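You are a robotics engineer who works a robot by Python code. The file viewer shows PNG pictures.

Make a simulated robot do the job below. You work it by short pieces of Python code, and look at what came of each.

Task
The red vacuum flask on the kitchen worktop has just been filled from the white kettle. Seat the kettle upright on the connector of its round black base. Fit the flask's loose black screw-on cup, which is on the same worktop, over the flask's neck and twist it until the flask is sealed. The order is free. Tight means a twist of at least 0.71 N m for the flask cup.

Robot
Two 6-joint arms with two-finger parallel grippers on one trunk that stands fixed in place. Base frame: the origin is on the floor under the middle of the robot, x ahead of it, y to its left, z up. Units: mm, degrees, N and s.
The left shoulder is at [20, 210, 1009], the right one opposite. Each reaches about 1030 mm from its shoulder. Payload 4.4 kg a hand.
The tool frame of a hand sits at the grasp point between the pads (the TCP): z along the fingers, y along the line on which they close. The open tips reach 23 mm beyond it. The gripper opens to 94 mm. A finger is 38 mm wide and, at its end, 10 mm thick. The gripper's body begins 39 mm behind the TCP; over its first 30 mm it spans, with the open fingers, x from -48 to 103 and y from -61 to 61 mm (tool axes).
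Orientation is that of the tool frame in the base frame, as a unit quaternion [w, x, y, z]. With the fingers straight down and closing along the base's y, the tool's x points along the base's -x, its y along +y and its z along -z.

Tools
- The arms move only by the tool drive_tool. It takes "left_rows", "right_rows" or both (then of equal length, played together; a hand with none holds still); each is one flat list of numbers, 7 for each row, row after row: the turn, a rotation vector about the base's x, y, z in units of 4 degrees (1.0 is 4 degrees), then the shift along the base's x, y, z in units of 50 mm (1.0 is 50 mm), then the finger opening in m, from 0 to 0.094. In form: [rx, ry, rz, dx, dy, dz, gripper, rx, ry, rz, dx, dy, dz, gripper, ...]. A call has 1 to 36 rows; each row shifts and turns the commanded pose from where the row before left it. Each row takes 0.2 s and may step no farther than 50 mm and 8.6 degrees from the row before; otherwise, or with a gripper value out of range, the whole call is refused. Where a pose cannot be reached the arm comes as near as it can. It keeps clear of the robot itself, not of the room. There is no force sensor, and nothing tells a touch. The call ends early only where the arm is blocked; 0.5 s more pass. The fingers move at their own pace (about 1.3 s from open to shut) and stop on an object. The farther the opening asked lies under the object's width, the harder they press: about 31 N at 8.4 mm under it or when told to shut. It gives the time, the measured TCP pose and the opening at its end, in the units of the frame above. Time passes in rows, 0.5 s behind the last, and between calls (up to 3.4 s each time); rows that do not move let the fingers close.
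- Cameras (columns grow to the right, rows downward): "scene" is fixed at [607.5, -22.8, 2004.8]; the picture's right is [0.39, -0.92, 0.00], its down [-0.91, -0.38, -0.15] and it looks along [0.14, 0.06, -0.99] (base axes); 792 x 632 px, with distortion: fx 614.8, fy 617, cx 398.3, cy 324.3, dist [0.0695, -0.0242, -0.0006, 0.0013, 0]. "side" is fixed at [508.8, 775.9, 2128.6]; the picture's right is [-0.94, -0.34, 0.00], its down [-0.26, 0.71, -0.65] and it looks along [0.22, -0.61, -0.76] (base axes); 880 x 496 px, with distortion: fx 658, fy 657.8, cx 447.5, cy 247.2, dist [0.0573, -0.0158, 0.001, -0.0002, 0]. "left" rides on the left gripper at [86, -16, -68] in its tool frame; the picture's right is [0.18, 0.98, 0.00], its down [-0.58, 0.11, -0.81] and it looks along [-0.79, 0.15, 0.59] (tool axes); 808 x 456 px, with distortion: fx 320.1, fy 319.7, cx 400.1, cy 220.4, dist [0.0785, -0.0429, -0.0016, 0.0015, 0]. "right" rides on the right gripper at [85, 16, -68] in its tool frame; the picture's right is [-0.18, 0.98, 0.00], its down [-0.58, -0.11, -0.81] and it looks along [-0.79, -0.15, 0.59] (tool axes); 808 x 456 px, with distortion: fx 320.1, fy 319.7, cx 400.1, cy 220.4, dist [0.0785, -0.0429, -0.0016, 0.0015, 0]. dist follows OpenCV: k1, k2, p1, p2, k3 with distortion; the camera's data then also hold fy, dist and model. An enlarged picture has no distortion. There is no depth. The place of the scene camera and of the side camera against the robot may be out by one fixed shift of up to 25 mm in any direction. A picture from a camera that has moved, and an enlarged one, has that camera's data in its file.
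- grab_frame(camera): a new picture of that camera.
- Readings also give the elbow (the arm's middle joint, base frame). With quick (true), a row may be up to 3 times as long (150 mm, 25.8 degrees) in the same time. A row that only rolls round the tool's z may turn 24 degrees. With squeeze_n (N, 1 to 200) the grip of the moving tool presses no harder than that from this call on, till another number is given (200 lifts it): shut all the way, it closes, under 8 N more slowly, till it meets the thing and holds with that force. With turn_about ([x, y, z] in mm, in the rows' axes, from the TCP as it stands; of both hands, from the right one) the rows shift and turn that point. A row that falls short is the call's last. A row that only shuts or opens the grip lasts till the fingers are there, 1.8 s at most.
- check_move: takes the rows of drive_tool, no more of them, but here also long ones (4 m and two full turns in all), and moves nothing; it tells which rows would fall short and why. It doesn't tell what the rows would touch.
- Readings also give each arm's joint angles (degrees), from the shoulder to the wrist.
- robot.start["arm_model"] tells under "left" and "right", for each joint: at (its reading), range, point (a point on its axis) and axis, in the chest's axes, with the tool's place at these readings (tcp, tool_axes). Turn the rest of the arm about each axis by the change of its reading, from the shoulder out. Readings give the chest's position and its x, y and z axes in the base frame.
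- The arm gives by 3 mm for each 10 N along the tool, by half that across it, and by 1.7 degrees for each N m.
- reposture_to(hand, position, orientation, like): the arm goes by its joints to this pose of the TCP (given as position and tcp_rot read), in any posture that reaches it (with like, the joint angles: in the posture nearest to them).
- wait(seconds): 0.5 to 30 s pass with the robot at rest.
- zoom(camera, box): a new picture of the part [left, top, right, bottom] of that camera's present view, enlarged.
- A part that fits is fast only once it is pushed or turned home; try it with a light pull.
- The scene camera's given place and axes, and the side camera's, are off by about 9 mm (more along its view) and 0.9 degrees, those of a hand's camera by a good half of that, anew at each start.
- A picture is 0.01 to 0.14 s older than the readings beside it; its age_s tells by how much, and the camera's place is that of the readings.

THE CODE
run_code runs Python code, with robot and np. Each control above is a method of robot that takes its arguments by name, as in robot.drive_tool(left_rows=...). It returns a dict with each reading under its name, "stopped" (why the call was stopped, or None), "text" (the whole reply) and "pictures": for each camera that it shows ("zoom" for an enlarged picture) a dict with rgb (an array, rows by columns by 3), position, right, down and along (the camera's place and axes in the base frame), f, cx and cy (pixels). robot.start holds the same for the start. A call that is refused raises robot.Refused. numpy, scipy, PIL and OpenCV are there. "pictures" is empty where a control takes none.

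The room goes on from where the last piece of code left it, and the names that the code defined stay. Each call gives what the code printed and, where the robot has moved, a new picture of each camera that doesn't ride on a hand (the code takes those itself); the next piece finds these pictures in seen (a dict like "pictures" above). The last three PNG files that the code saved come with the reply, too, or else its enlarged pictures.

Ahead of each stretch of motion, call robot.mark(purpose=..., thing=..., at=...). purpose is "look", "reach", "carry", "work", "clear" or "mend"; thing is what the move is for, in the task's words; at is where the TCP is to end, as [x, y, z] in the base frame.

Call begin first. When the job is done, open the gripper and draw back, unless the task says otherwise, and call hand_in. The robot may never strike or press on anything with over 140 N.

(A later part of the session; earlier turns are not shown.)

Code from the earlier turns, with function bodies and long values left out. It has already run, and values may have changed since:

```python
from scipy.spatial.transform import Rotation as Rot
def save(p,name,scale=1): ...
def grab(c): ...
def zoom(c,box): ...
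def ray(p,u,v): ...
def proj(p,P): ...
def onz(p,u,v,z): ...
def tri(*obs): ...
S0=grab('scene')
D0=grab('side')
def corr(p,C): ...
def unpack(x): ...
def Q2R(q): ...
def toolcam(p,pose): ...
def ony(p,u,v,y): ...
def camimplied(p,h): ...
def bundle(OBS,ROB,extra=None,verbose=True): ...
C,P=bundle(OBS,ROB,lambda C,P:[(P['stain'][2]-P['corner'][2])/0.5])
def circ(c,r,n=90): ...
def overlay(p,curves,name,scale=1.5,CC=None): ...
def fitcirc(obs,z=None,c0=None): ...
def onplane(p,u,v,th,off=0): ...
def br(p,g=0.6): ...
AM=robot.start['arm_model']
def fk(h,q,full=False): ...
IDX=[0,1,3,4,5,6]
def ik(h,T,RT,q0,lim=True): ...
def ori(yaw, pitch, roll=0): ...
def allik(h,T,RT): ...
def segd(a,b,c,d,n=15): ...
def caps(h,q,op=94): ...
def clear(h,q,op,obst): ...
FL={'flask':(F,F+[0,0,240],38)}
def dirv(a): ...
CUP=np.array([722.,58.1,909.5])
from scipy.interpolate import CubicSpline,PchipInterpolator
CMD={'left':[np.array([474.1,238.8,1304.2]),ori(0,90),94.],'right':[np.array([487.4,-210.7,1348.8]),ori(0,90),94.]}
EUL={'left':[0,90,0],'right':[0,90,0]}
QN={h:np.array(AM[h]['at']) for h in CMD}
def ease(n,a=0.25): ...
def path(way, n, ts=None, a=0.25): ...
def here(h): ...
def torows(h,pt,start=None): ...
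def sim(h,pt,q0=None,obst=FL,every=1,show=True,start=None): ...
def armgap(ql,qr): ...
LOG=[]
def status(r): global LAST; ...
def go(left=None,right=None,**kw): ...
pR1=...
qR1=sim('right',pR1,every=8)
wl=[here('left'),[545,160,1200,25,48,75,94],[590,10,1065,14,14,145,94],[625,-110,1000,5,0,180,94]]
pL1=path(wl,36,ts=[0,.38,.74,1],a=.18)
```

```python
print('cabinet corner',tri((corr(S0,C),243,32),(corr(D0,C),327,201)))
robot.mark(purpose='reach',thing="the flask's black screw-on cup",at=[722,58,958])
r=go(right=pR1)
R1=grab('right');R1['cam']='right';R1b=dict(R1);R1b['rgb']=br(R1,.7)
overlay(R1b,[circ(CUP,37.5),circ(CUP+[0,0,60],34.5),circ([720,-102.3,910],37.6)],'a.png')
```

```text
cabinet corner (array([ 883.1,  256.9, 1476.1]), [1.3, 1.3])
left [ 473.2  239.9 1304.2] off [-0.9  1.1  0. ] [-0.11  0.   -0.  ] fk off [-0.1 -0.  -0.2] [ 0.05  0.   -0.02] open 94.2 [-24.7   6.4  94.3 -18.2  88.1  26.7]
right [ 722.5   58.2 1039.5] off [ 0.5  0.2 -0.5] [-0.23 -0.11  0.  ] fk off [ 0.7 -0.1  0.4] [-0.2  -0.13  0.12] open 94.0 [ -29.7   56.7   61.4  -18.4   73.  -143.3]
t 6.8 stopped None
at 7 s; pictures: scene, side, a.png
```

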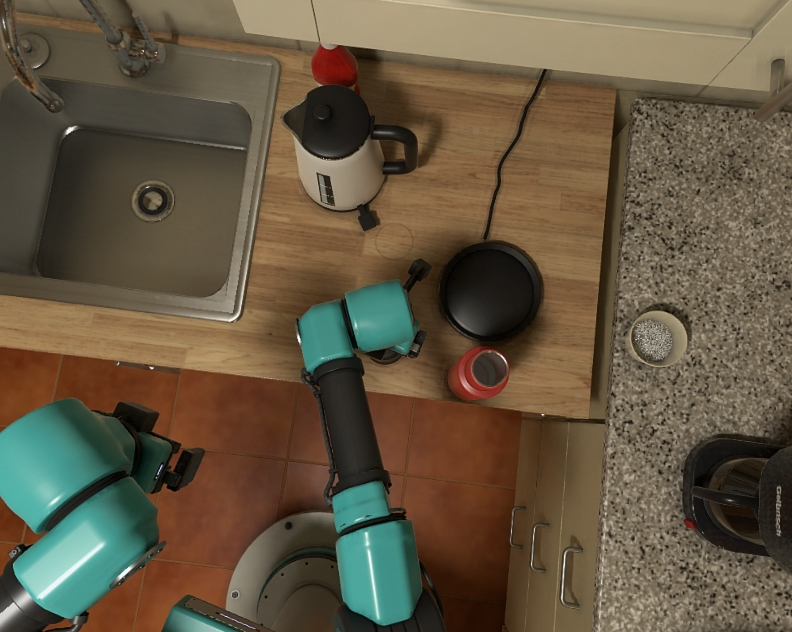

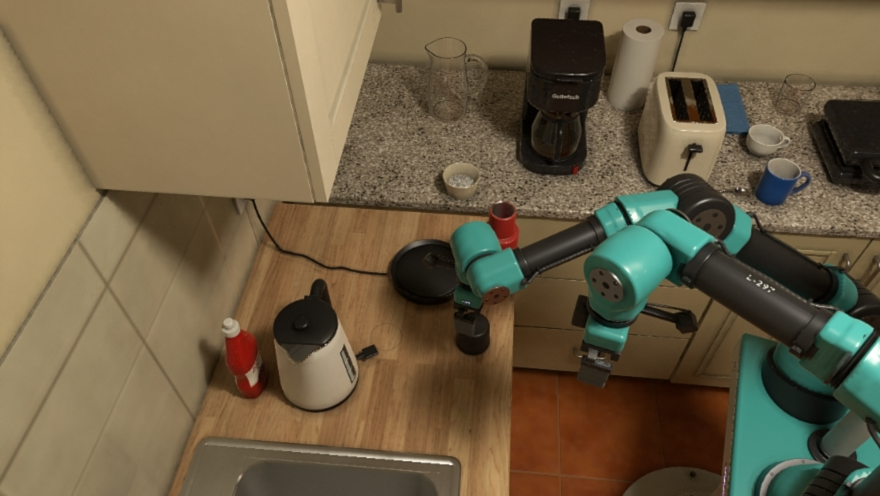

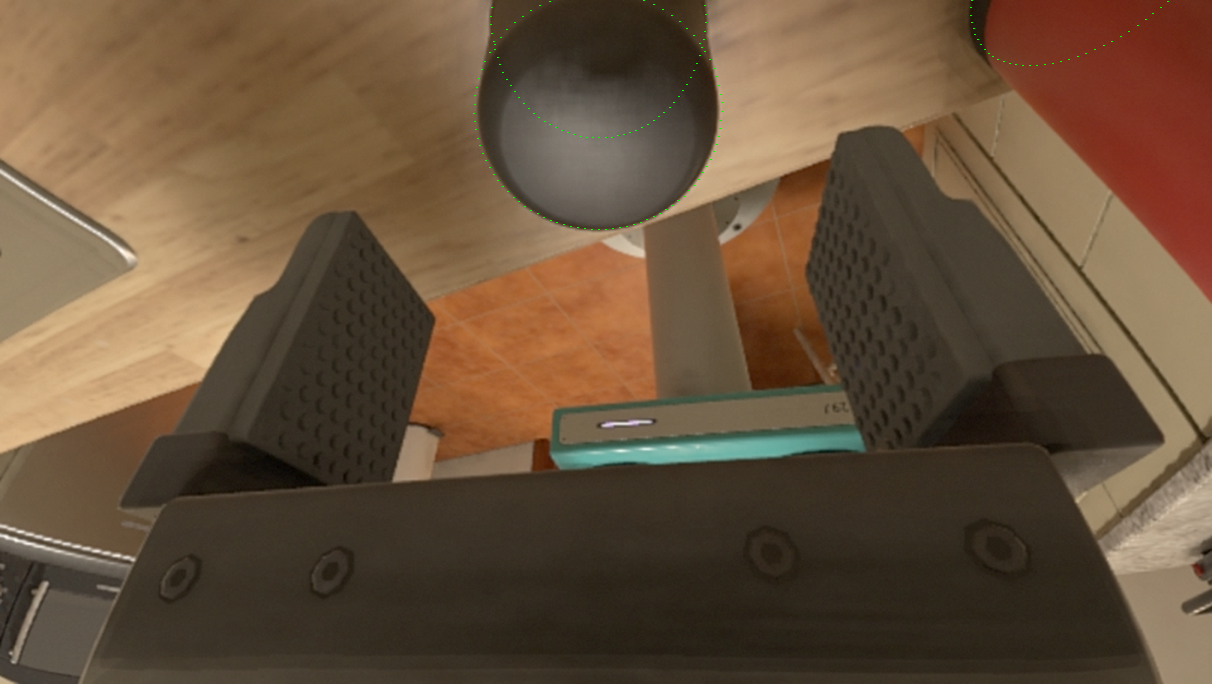

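```python
p=path([here('right'),[722,58.2,957,180,90,0,94]],7,a=.35)
p.append((p[-1][0],p[-1][1],0,p[-1][3]))
r=go(right=p,squeeze_n=22)
R2=grab('right');R2['cam']='right';R2b=dict(R2);R2b['rgb']=br(R2,.6)
overlay(R2b,[circ(CUP,37.5),circ(CUP+[0,0,60],34.5)],'a.png')
```

```text
left [ 473.2  239.9 1304.2] off [-0.9  1.1  0. ] [-0.11  0.   -0.  ] fk off [-0.1 -0.  -0.2] [ 0.05  0.   -0.02] open 94.2 [-24.7   6.4  94.3 -18.2  88.1  26.7]
right [720.7  58.4 955.5] off [-1.3  0.2 -1.5] [-0.23 -0.11  0.  ] fk off [-1.1 -0.3 -1.1] [-0.22 -0.05  0.07] open 73.2 [ -27.8   59.7   68.2  -20.1   63.3 -141.4]
t 9.4 stopped None
at 9 s; pictures: scene, side, a.png
```

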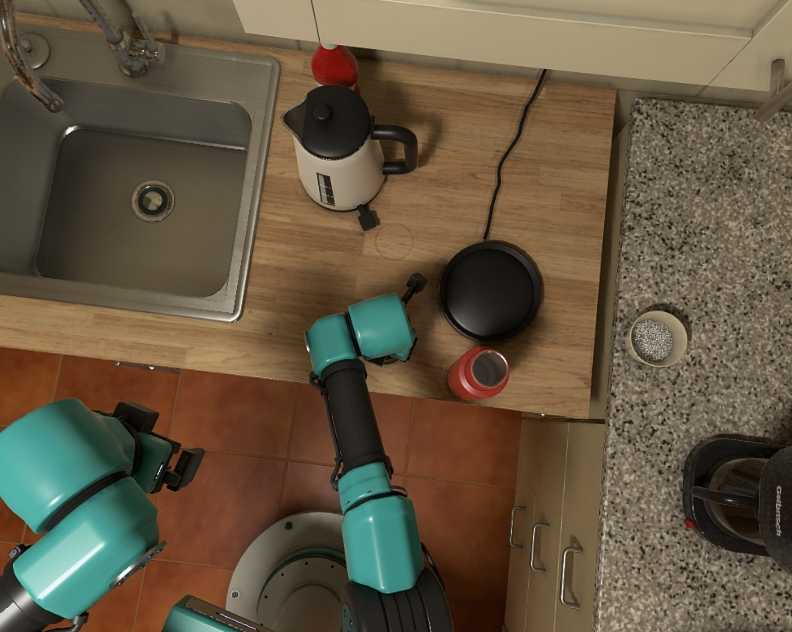

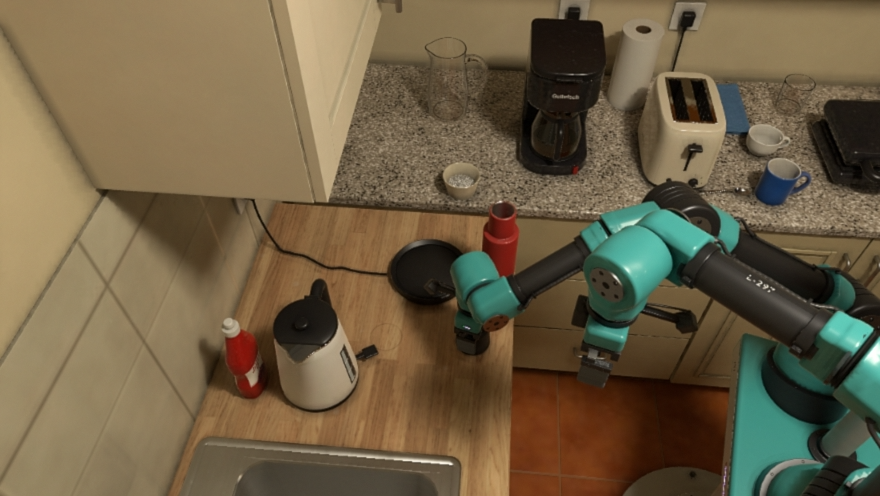

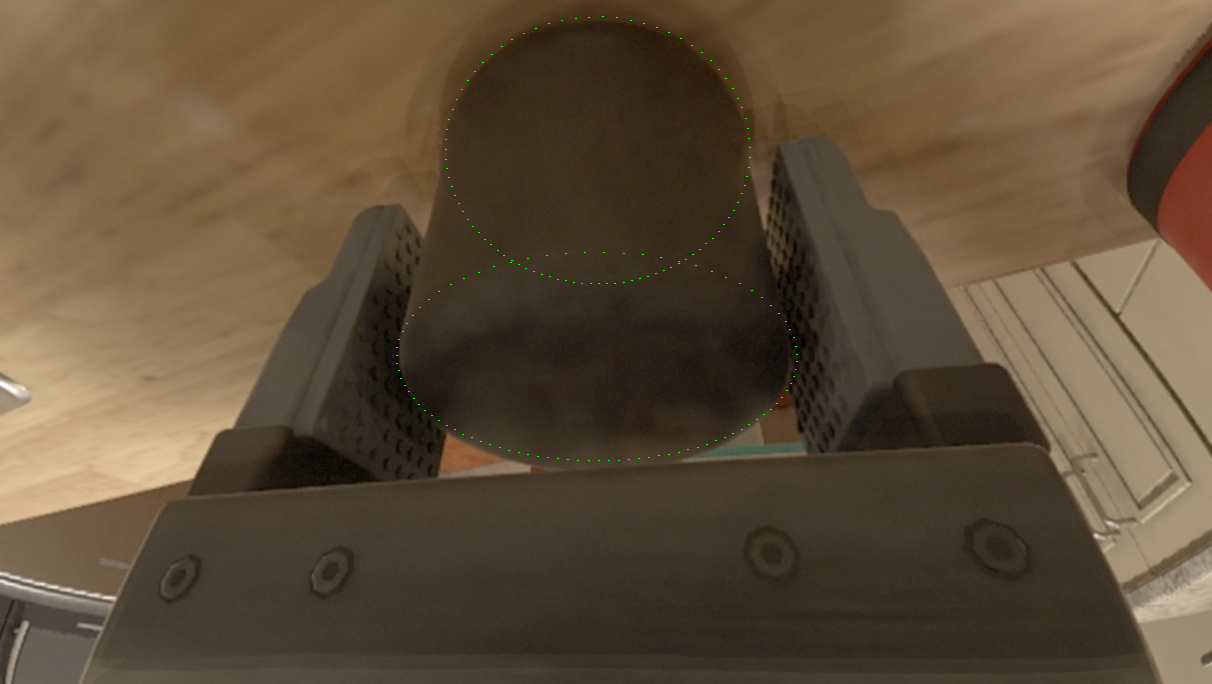

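```python
pR2=path([here('right'),[722,52,1090,180,90,0,0],[721,15,1215,181,90,0,0],[720,-45,1240,183,90,0,0],[719.3,-102.4,1230,185,90,0,0]],26,ts=[0,.3,.58,.8,1],a=.2)
pR2+= [pR2[-1]]*10
qR2=sim('right',pR2,every=4)
wl=[here('left'),[535,170,1200,25,48,75,94],[585,15,1065,14,14,145,94],[640,-109.5,1000,5,0,180,94]]
pL1=path(wl,36,ts=[0,.38,.74,1],a=.18)
qL1=sim('left',pL1,every=6)
print([armgap(a,b) for a,b in zip(qL1[::2],qR2[::2])])
print(robot.check_move(left_rows=torows('left',pL1),right_rows=torows('right',pR2))['text'])
```

```text
0 [722.  58. 959.] [ -28.   60.   68.  -20.   64. -142.] e0.0 dq1 {'flask': (59, 'knuckle'), 'table': (24, 'f1')}
4 [ 722.   57. 1008.] [ -29.   58.   64.  -19.   69. -143.] e0.0 dq2 {'flask': (62, 'knuckle'), 'table': (73, 'f1')}
8 [ 722.   52. 1094.] [ -30.   55.   56.  -17.   80. -145.] e0.0 dq3 {'flask': (59, 'bodyA'), 'table': (159, 'f1')}
12 [ 721.   29. 1190.] [ -31.   54.   43.  -17.   94. -149.] e0.0 dq4 {'flask': (78, 'bodyA'), 'table': (255, 'f1')}
16 [ 720.  -13. 1233.] [ -30.   53.   38.  -18.   99. -154.] e0.0 dq1 {'flask': (58, 'f1'), 'table': (298, 'f1')}
20 [ 720.  -69. 1239.] [ -26.   48.   44.  -18.   97. -158.] e0.0 dq2 {'flask': (31, 'f1'), 'table': (304, 'f1')}
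24 [ 719. -101. 1231.] [ -24.   45.   48.  -18.   94. -161.] e0.0 dq1 {'flask': (18, 'f1'), 'table': (296, 'f1')}
28 [ 719. -102. 1230.] [ -24.   45.   49.  -18.   94. -161.] e0.0 dq0 {'flask': (18, 'f1'), 'table': (295, 'f1')}
32 [ 719. -102. 1230.] [ -24.   45.   49.  -18.   94. -161.] e0.0 dq0 {'flask': (18, 'f1'), 'table': (295, 'f1')}
35 [ 719. -102. 1230.] [ -24.   45.   49.  -18.   94. -161.] e0.0 dq0 {'flask': (18, 'f1'), 'table': (295, 'f1')}
max step 0.5 26.1
0 [ 475.  239. 1304.] [-25.   6.  94. -18.  88.  27.] e0.0 dq0 {'flask': (354, 'f2'), 'table': (1040, 'elb')}
6 [ 496.  225. 1273.] [-26.   4. 105. -29.  70.  22.] e0.0 dq5 {'flask': (326, 'f2'), 'table': (1040, 'elb')}
12 [ 528.  182. 1215.] [-29.   7. 123. -63.  53.  23.] e0.0 dq7 {'flask': (281, 'f2'), 'table': (1040, 'elb')}
18 [ 556.  113. 1142.] [ -27.   17.  134. -107.   55.   23.] e0.0 dq7 {'flask': (202, 'f1'), 'table': (1040, 'elb')}
24 [ 584.   16. 1066.] [ -27.   35.  133. -133.   73.    7.] e0.0 dq4 {'flask': (83, 'f1'), 'table': (173, 'f1')}
30 [ 625.  -77. 1014.] [ -28.   51.  122. -144.   84.  -17.] e0.0 dq4 {'flask': (30, 'f1'), 'table': (86, 'f2')}
35 [ 640. -109. 1000.] [ -29.   55.  117. -146.   85.  -24.] e0.0 dq0 {'flask': (37, 'f1'), 'table': (80, 'f1')}
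max step 8.4 21.7
[(150, 'f2', 'fore'), (142, 'f2', 'fore'), (126, 'f2', 'fore'), (113, 'f2', 'fore'), (105, 'bodyA', 'fore'), (87, 'knuckle', 'elb'), (84, 'knuckle', 'elb'), (73, 'knuckle', 'elb'), (73, 'knuckle', 'elb'), (89, 'knuckle', 'elb'), (115, 'knuckle', 'elb'), (133, 'f1', 'f2'), (138, 'f1', 'f2'), (153, 'f1', 'f2'), (163, 'cam', 'f2'), (162, 'elb', 'elb'), (158, 'elb', 'elb'), (156, 'elb', 'elb')]
every row is in reach
at 9 s; pictures: scene, side
```

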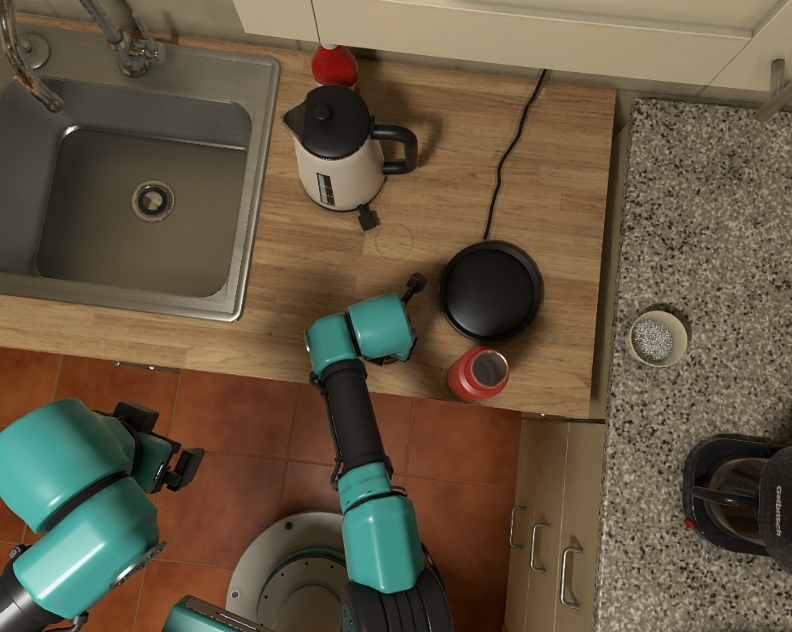

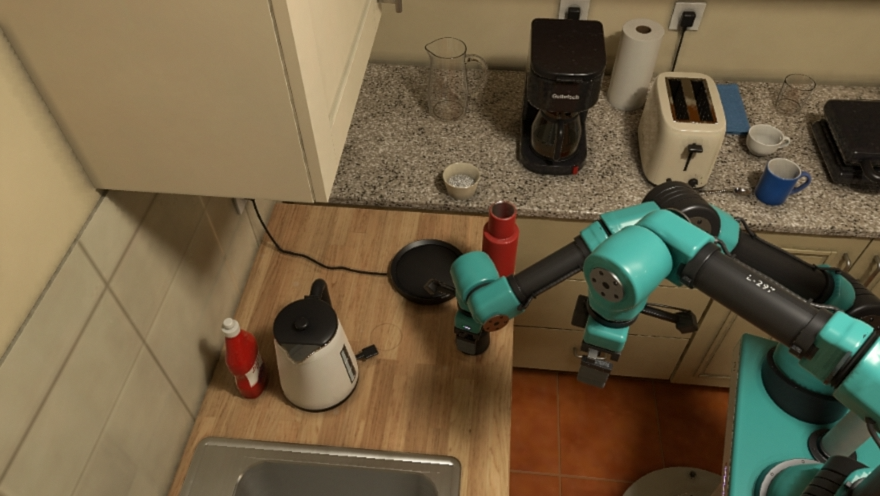

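```python
robot.mark(purpose='carry',thing="the cup to the flask's neck, the left hand coming to steady the flask",at=[719,-102,1230])
r=go(left=pL1,right=pR2)
def G(c):
    p=grab(c);p['cam']=c;return p
def ZM(c,box):
    p=zoom(c,box);p['cam']=c;return p
def B_(p,g=.65):
    q=dict(p);q['rgb']=br(p,g);return q
FC=lambda c:[circ([c[0],c[1],1163],27.5),circ([c[0],c[1],1102],37.6),circ([c[0],c[1],910],37.6),circ([c[0],c[1],1000],37.6)]
L3=G('left');R3=G('right');D3=ZM('side',[455,140,560,300])
t=np.array(r['right_position'])
overlay(B_(L3),FC([719.5,-102.5]),'a.png');overlay(B_(R3),FC([719.5,-102.5])+[circ(t-[0,0,46.5],37.5)],'b.png');overlay(B_(D3),FC([719.5,-102.5])+[circ(t-[0,0,46.5],37.5)],'c.png')
```

```text
left [ 638.6 -108.9 1000.7] off [-1.4  0.6  0.7] [-0.17  0.07  0.02] fk off [-0.2  0.4  0. ] [-0.25  0.19  0.09] open 94.2 [ -28.9   55.2  116.8 -146.1   84.9  -24.2]
right [ 717.9 -103.4 1228.5] off [-1.4 -1.  -1.5] [-0.11 -0.   -0.19] fk off [-1.  -0.8 -1.7] [-0.11  0.04 -0.08] open 73.1 [ -23.9   45.    49.5  -18.4   93.8 -160.9]
t 16.8 stopped None
at 17 s; pictures: scene, side, a.png, b.png, c.png
```

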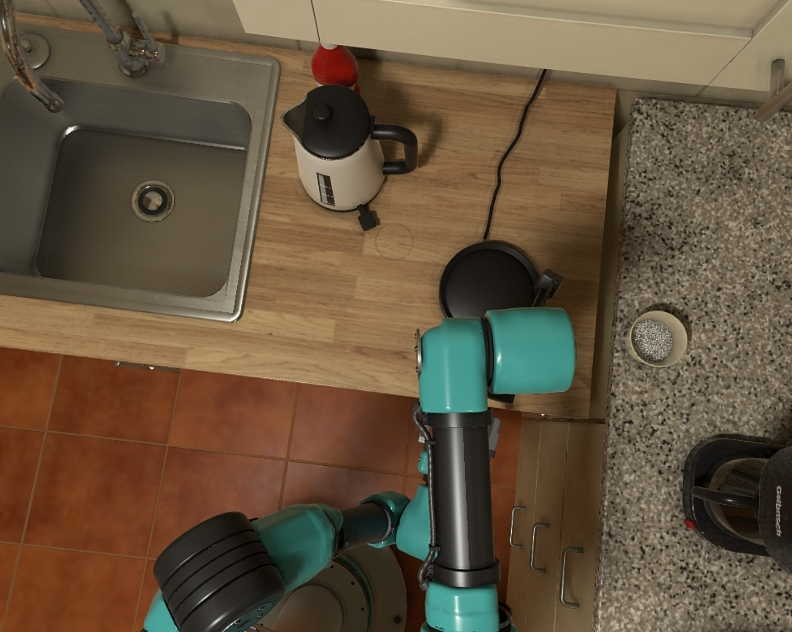

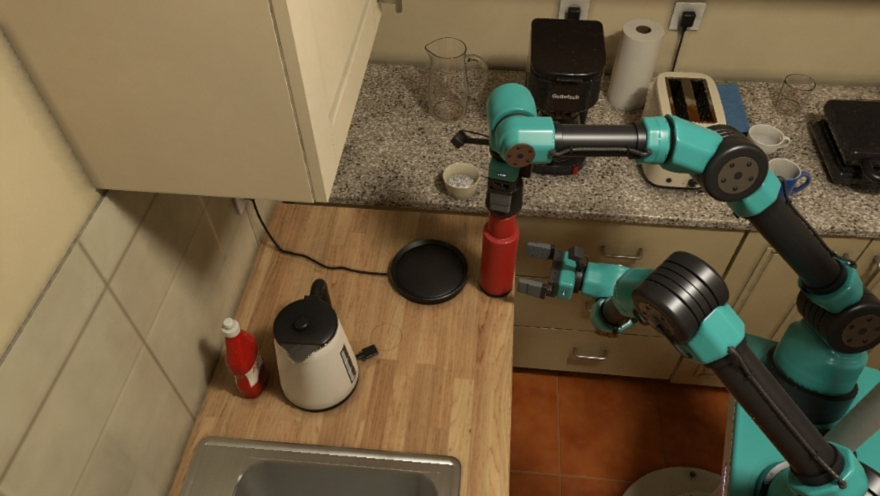

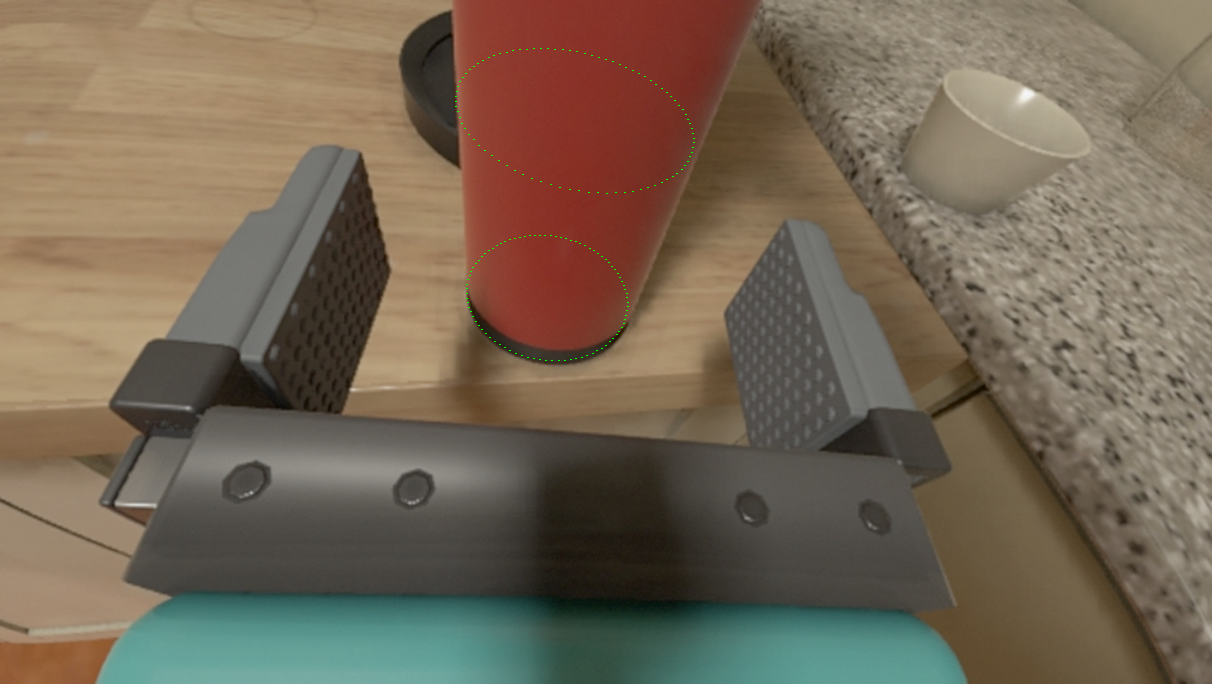

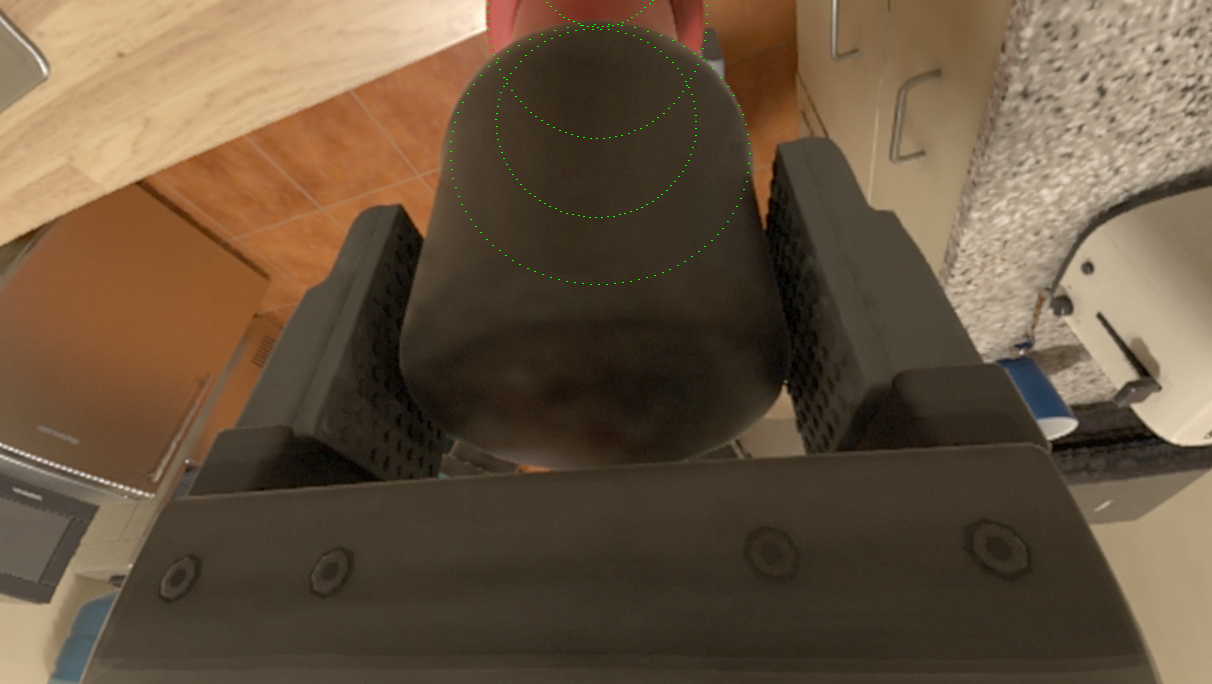

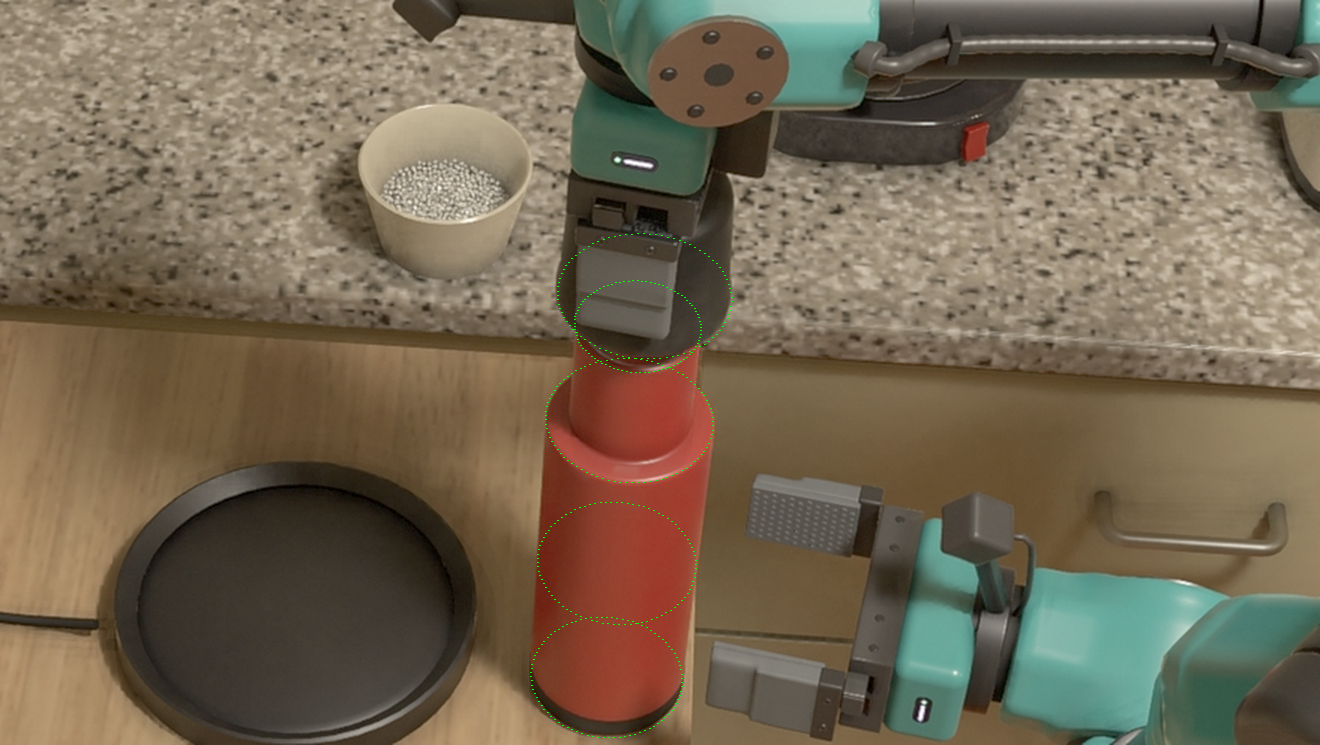

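```python
robot.mark(purpose='reach',thing="the red flask's body, to steady it",at=[712.5,-103.4,1000])
p=path([here('left'),[712.5,-103.4,1000,5,0,180,94]],7,a=.35)
p.append((p[-1][0],p[-1][1],0,p[-1][3]))
r=go(left=p,squeeze_n=200)
L4=G('left');R4=G('right');D4=ZM('side',[465,170,545,250])
t=np.array(r['right_position'])
overlay(B_(L4),FC([719.5,-102.5]),'a.png');overlay(B_(R4),FC([719.5,-102.5])+[circ(t-[0,0,46.5],37.5)],'b.png');overlay(B_(D4),FC([719.5,-102.5])+[circ(t-[0,0,46.5],37.5)],'c.png')
```

```text
left [ 712.6 -104.3 1000.8] off [ 0.1 -0.9  0.8] [-0.15 -0.25  0.02] fk off [-0.1 -0.5  0.5] [-0.18 -0.19  0.11] open 73.0 [ -24.9   58.1  105.5 -149.6   77.7  -28. ]
right [ 717.9 -103.3 1228.6] off [-1.4 -0.9 -1.4] [-0.11 -0.   -0.07] fk off [-1.  -0.8 -1.7] [-0.11  0.04 -0.08] open 73.1 [ -23.9   45.    49.5  -18.4   93.8 -160.9]
t 19.7 stopped None
at 20 s; pictures: scene, side, a.png, b.png, c.png
```

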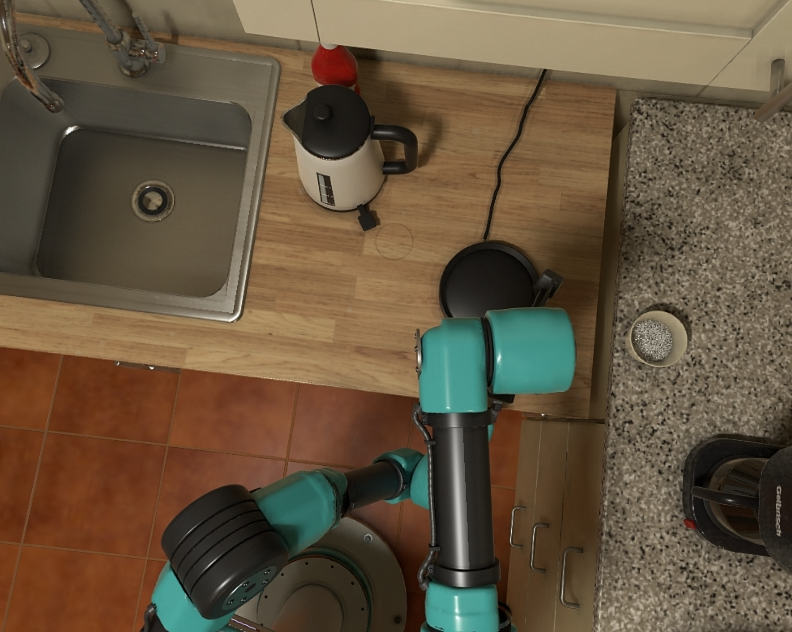

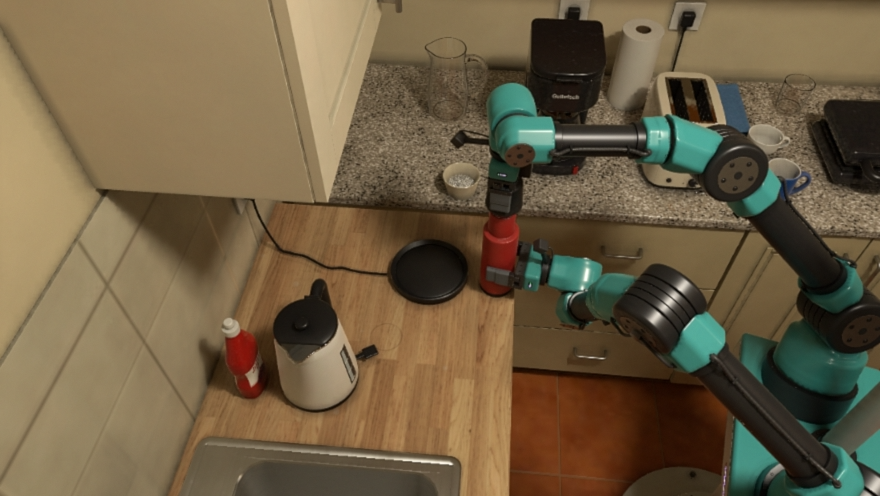

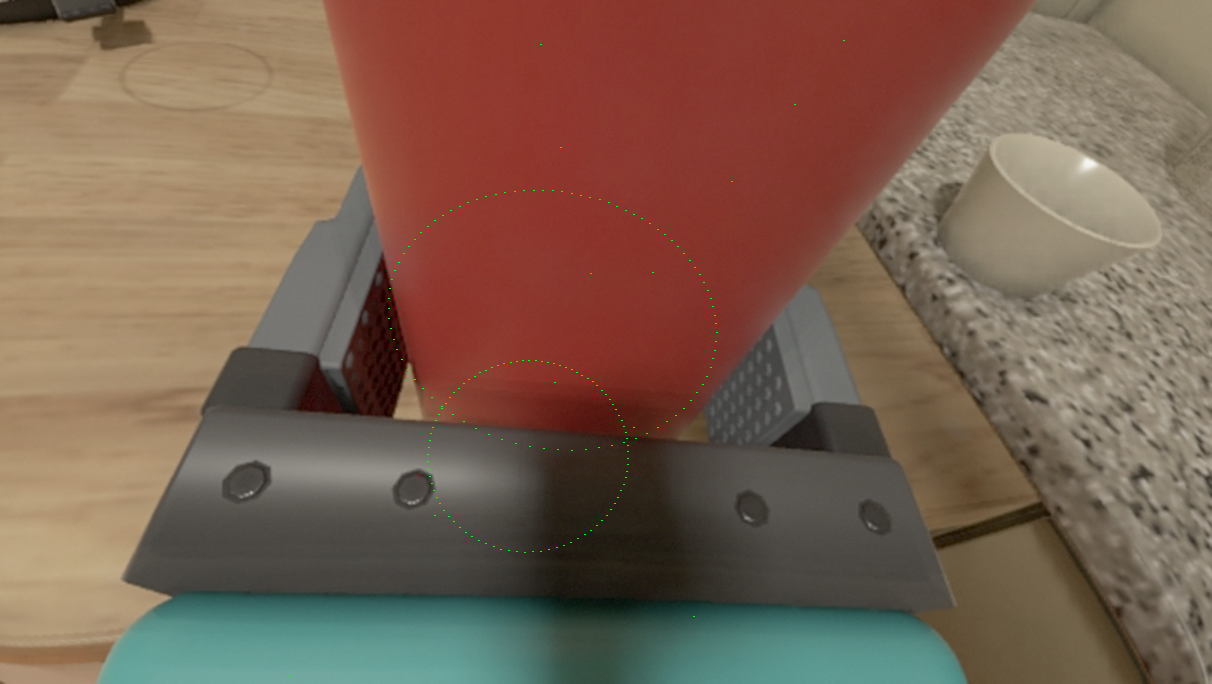

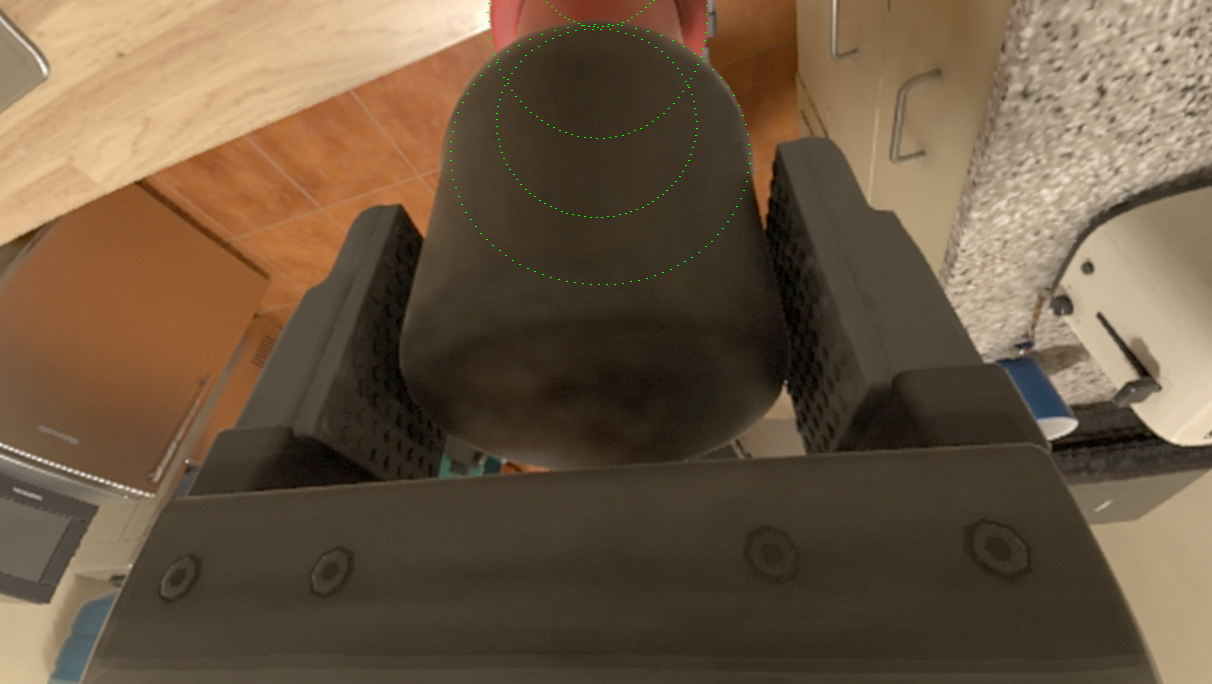

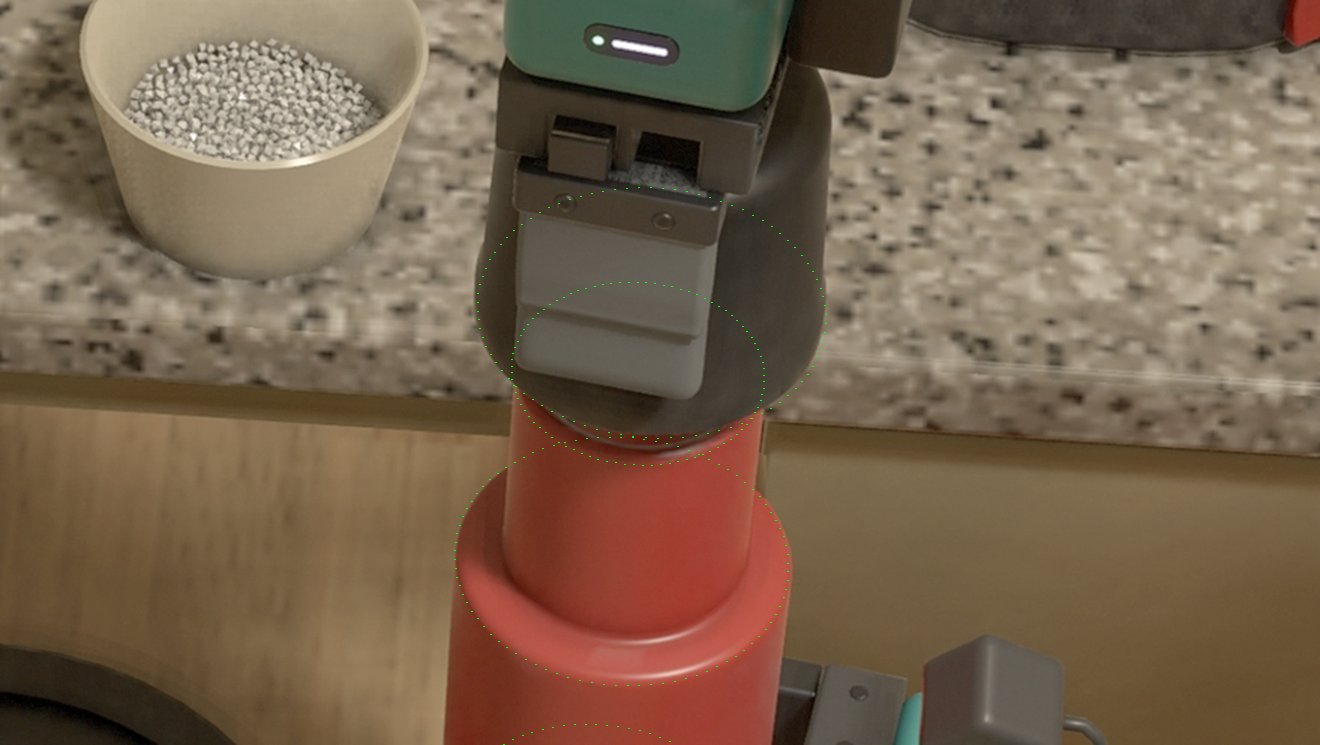

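```python
robot.mark(purpose='carry',thing="the cup over the flask's neck",at=[720,-102.6,1160])
p=path([here('right'),[720.1,-102.6,1205,185,90,0,0],[720.1,-102.6,1162,185,90,0,0]],12,ts=[0,.38,1],a=.3)
r=go(right=p)
def look(box=[465,180,545,260]):
    R=G('right');D=ZM('side',box);t=np.array(LAST['right_position'])
    overlay(B_(R),[circ(t-[0,0,46.5],37.5)],'b.png',1);overlay(B_(D),[circ([719.6,-103.3,1102],37.6),circ(t-[0,0,46.5],37.5)],'c.png');return R,D
R5,D5=look()
```

```text
left [ 712.7 -104.2 1000.8] off [ 0.2 -0.8  0.8] [-0.23 -0.25  0.11] fk off [-0.1 -0.6  0.2] [-0.19 -0.11  0.07] open 73.0 [ -24.9   58.1  105.5 -149.6   77.6  -28. ]
right [ 717.9 -101.9 1162. ] off [-2.2  0.7  0. ] [-0.12  0.11 -0.19] fk off [-1.2  0.3  0.4] [-0.12  0.1  -0.  ] open 73.1 [ -22.3   43.9   61.2  -18.7   83.3 -159.1]
t 22.4 stopped None
at 22 s; pictures: scene, side, b.png, c.png
```

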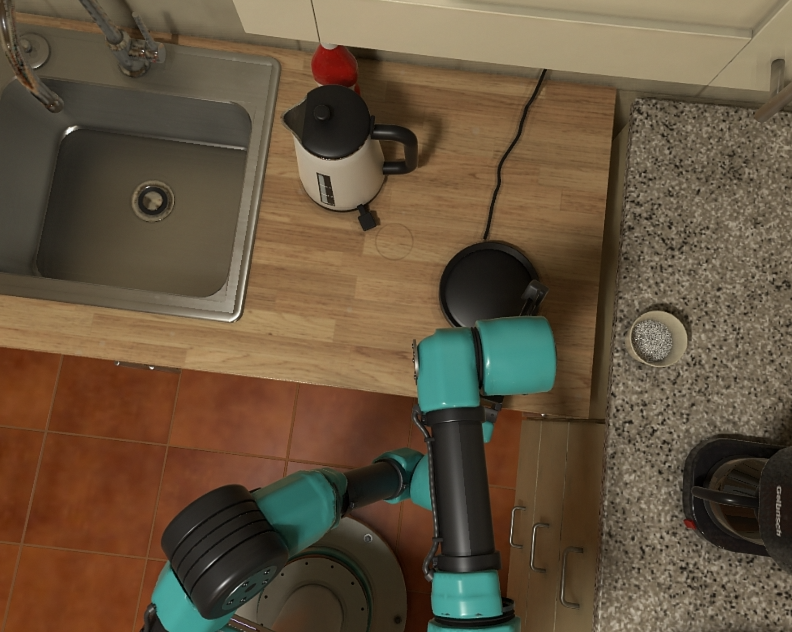

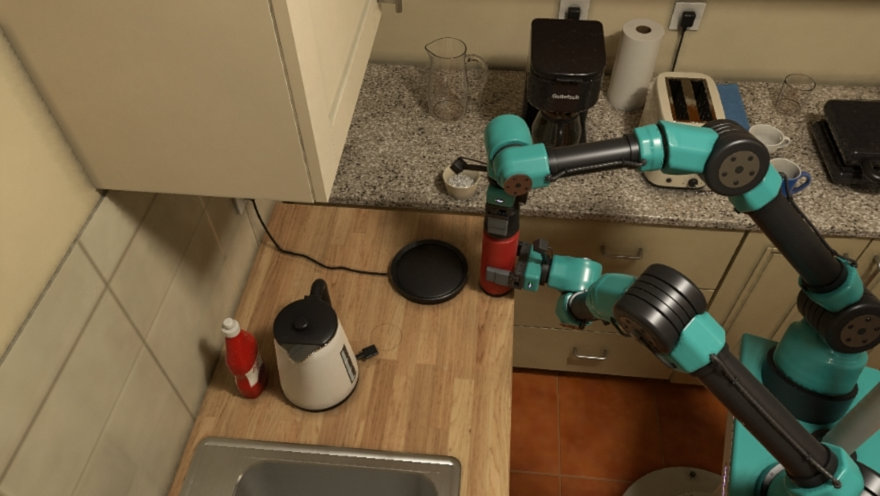

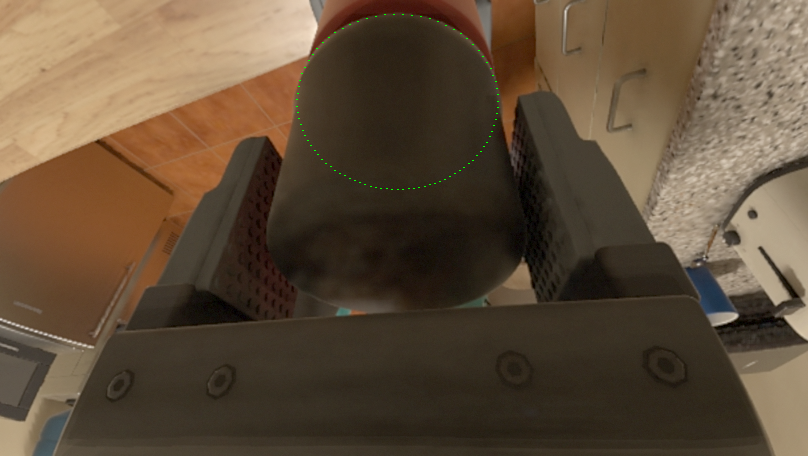

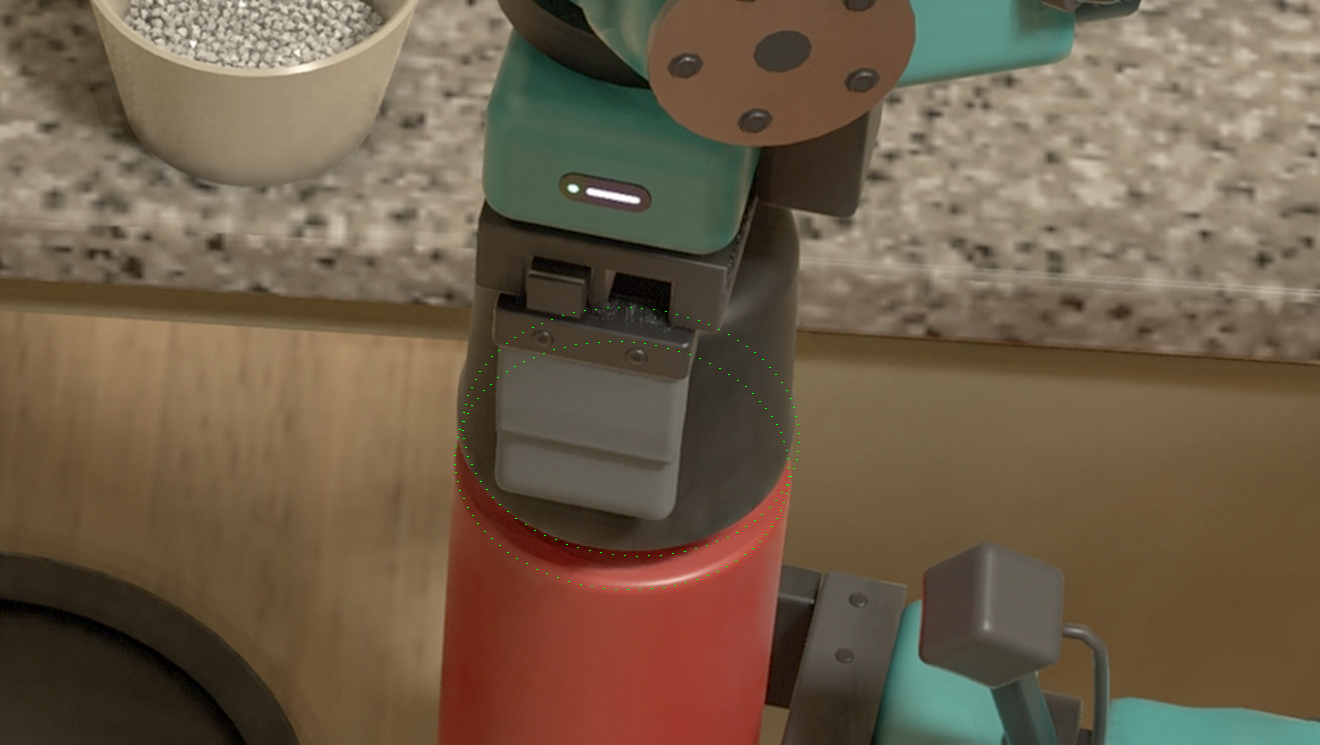

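```python
robot.mark(purpose='work',thing="seat the cup on the flask's thread",at=[720,-102.6,1158])
p=path([here('right'),[720.3,-102.8,1158,185,90,0,0]],2,a=0)
r=go(right=p)
```

```text
left [ 712.8 -104.  1000.9] off [ 0.3 -0.6  0.9] [-0.15 -0.25  0.02] fk off [ 0.3 -0.8  1.2] [-0.2  -0.32  0.06] open 73.0 [ -24.9   58.1  105.4 -149.7   77.7  -28. ]
right [ 719.1 -103.8 1158.8] off [-1.2 -1.   0.8] [-0.12  0.11 -0.19] fk off [-0.9  0.2  1.1] [-0.22  0.16 -0.06] open 73.1 [ -22.2   44.    61.5  -18.8   83.  -159. ]
t 23.2 stopped None
at 23 s; pictures: scene, side
```

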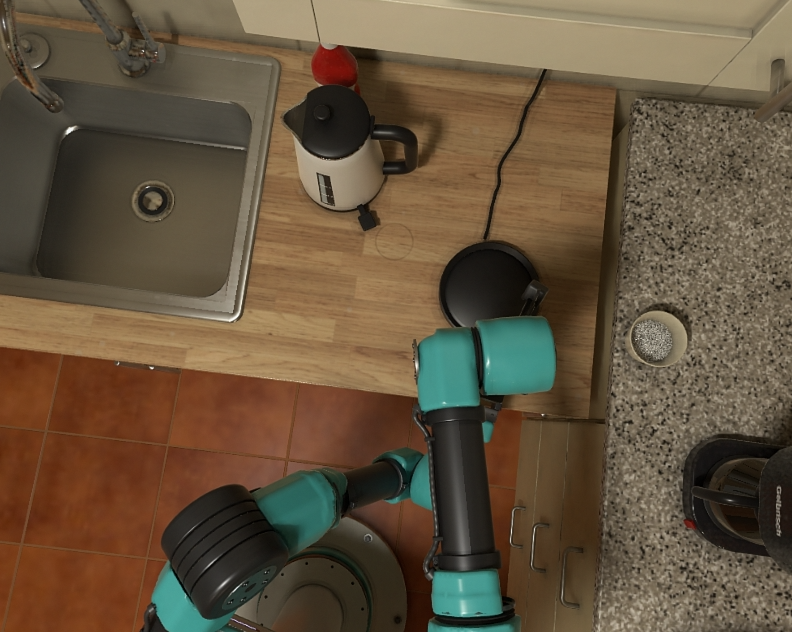

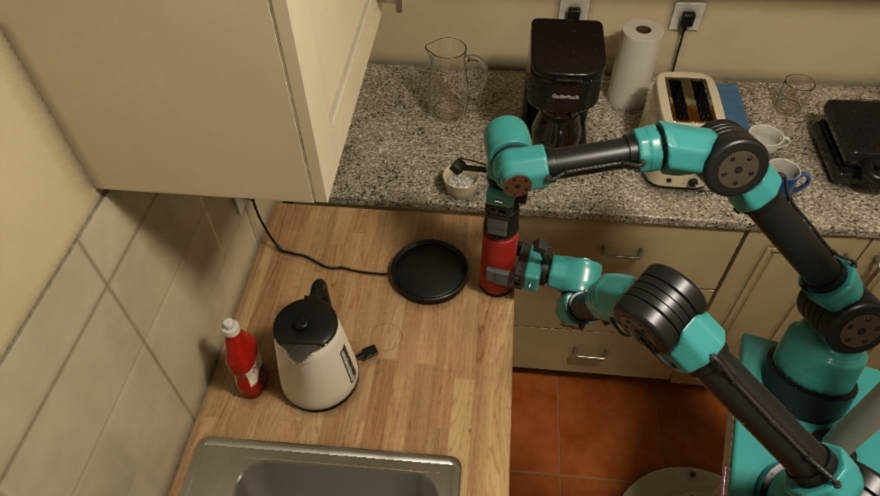

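```python
p=path([here('right'),[720.3,-102.8,1154.5,185,90,0,0]],2,a=0)
r=go(right=p)
R6,D6=look()
```

```text
left [ 712.8 -103.9 1000.9] off [ 0.3 -0.5  0.9] [-0.23 -0.33  0.27] fk off [0.8 0.3 0.8] [-0.3  -0.3   0.15] open 73.0 [ -24.8   58.1  105.4 -149.7   77.7  -27.9]
right [ 718.9 -103.6 1158.8] off [-1.4 -0.8  4.3] [-0.12  0.11 -0.19] fk off [-0.8  0.2  4.1] [-0.31  0.12 -0.01] open 73.1 [ -22.2   44.    61.6  -18.9   82.9 -159. ]
t 24.1 stopped None
at 24 s; pictures: scene, side, b.png, c.png
```

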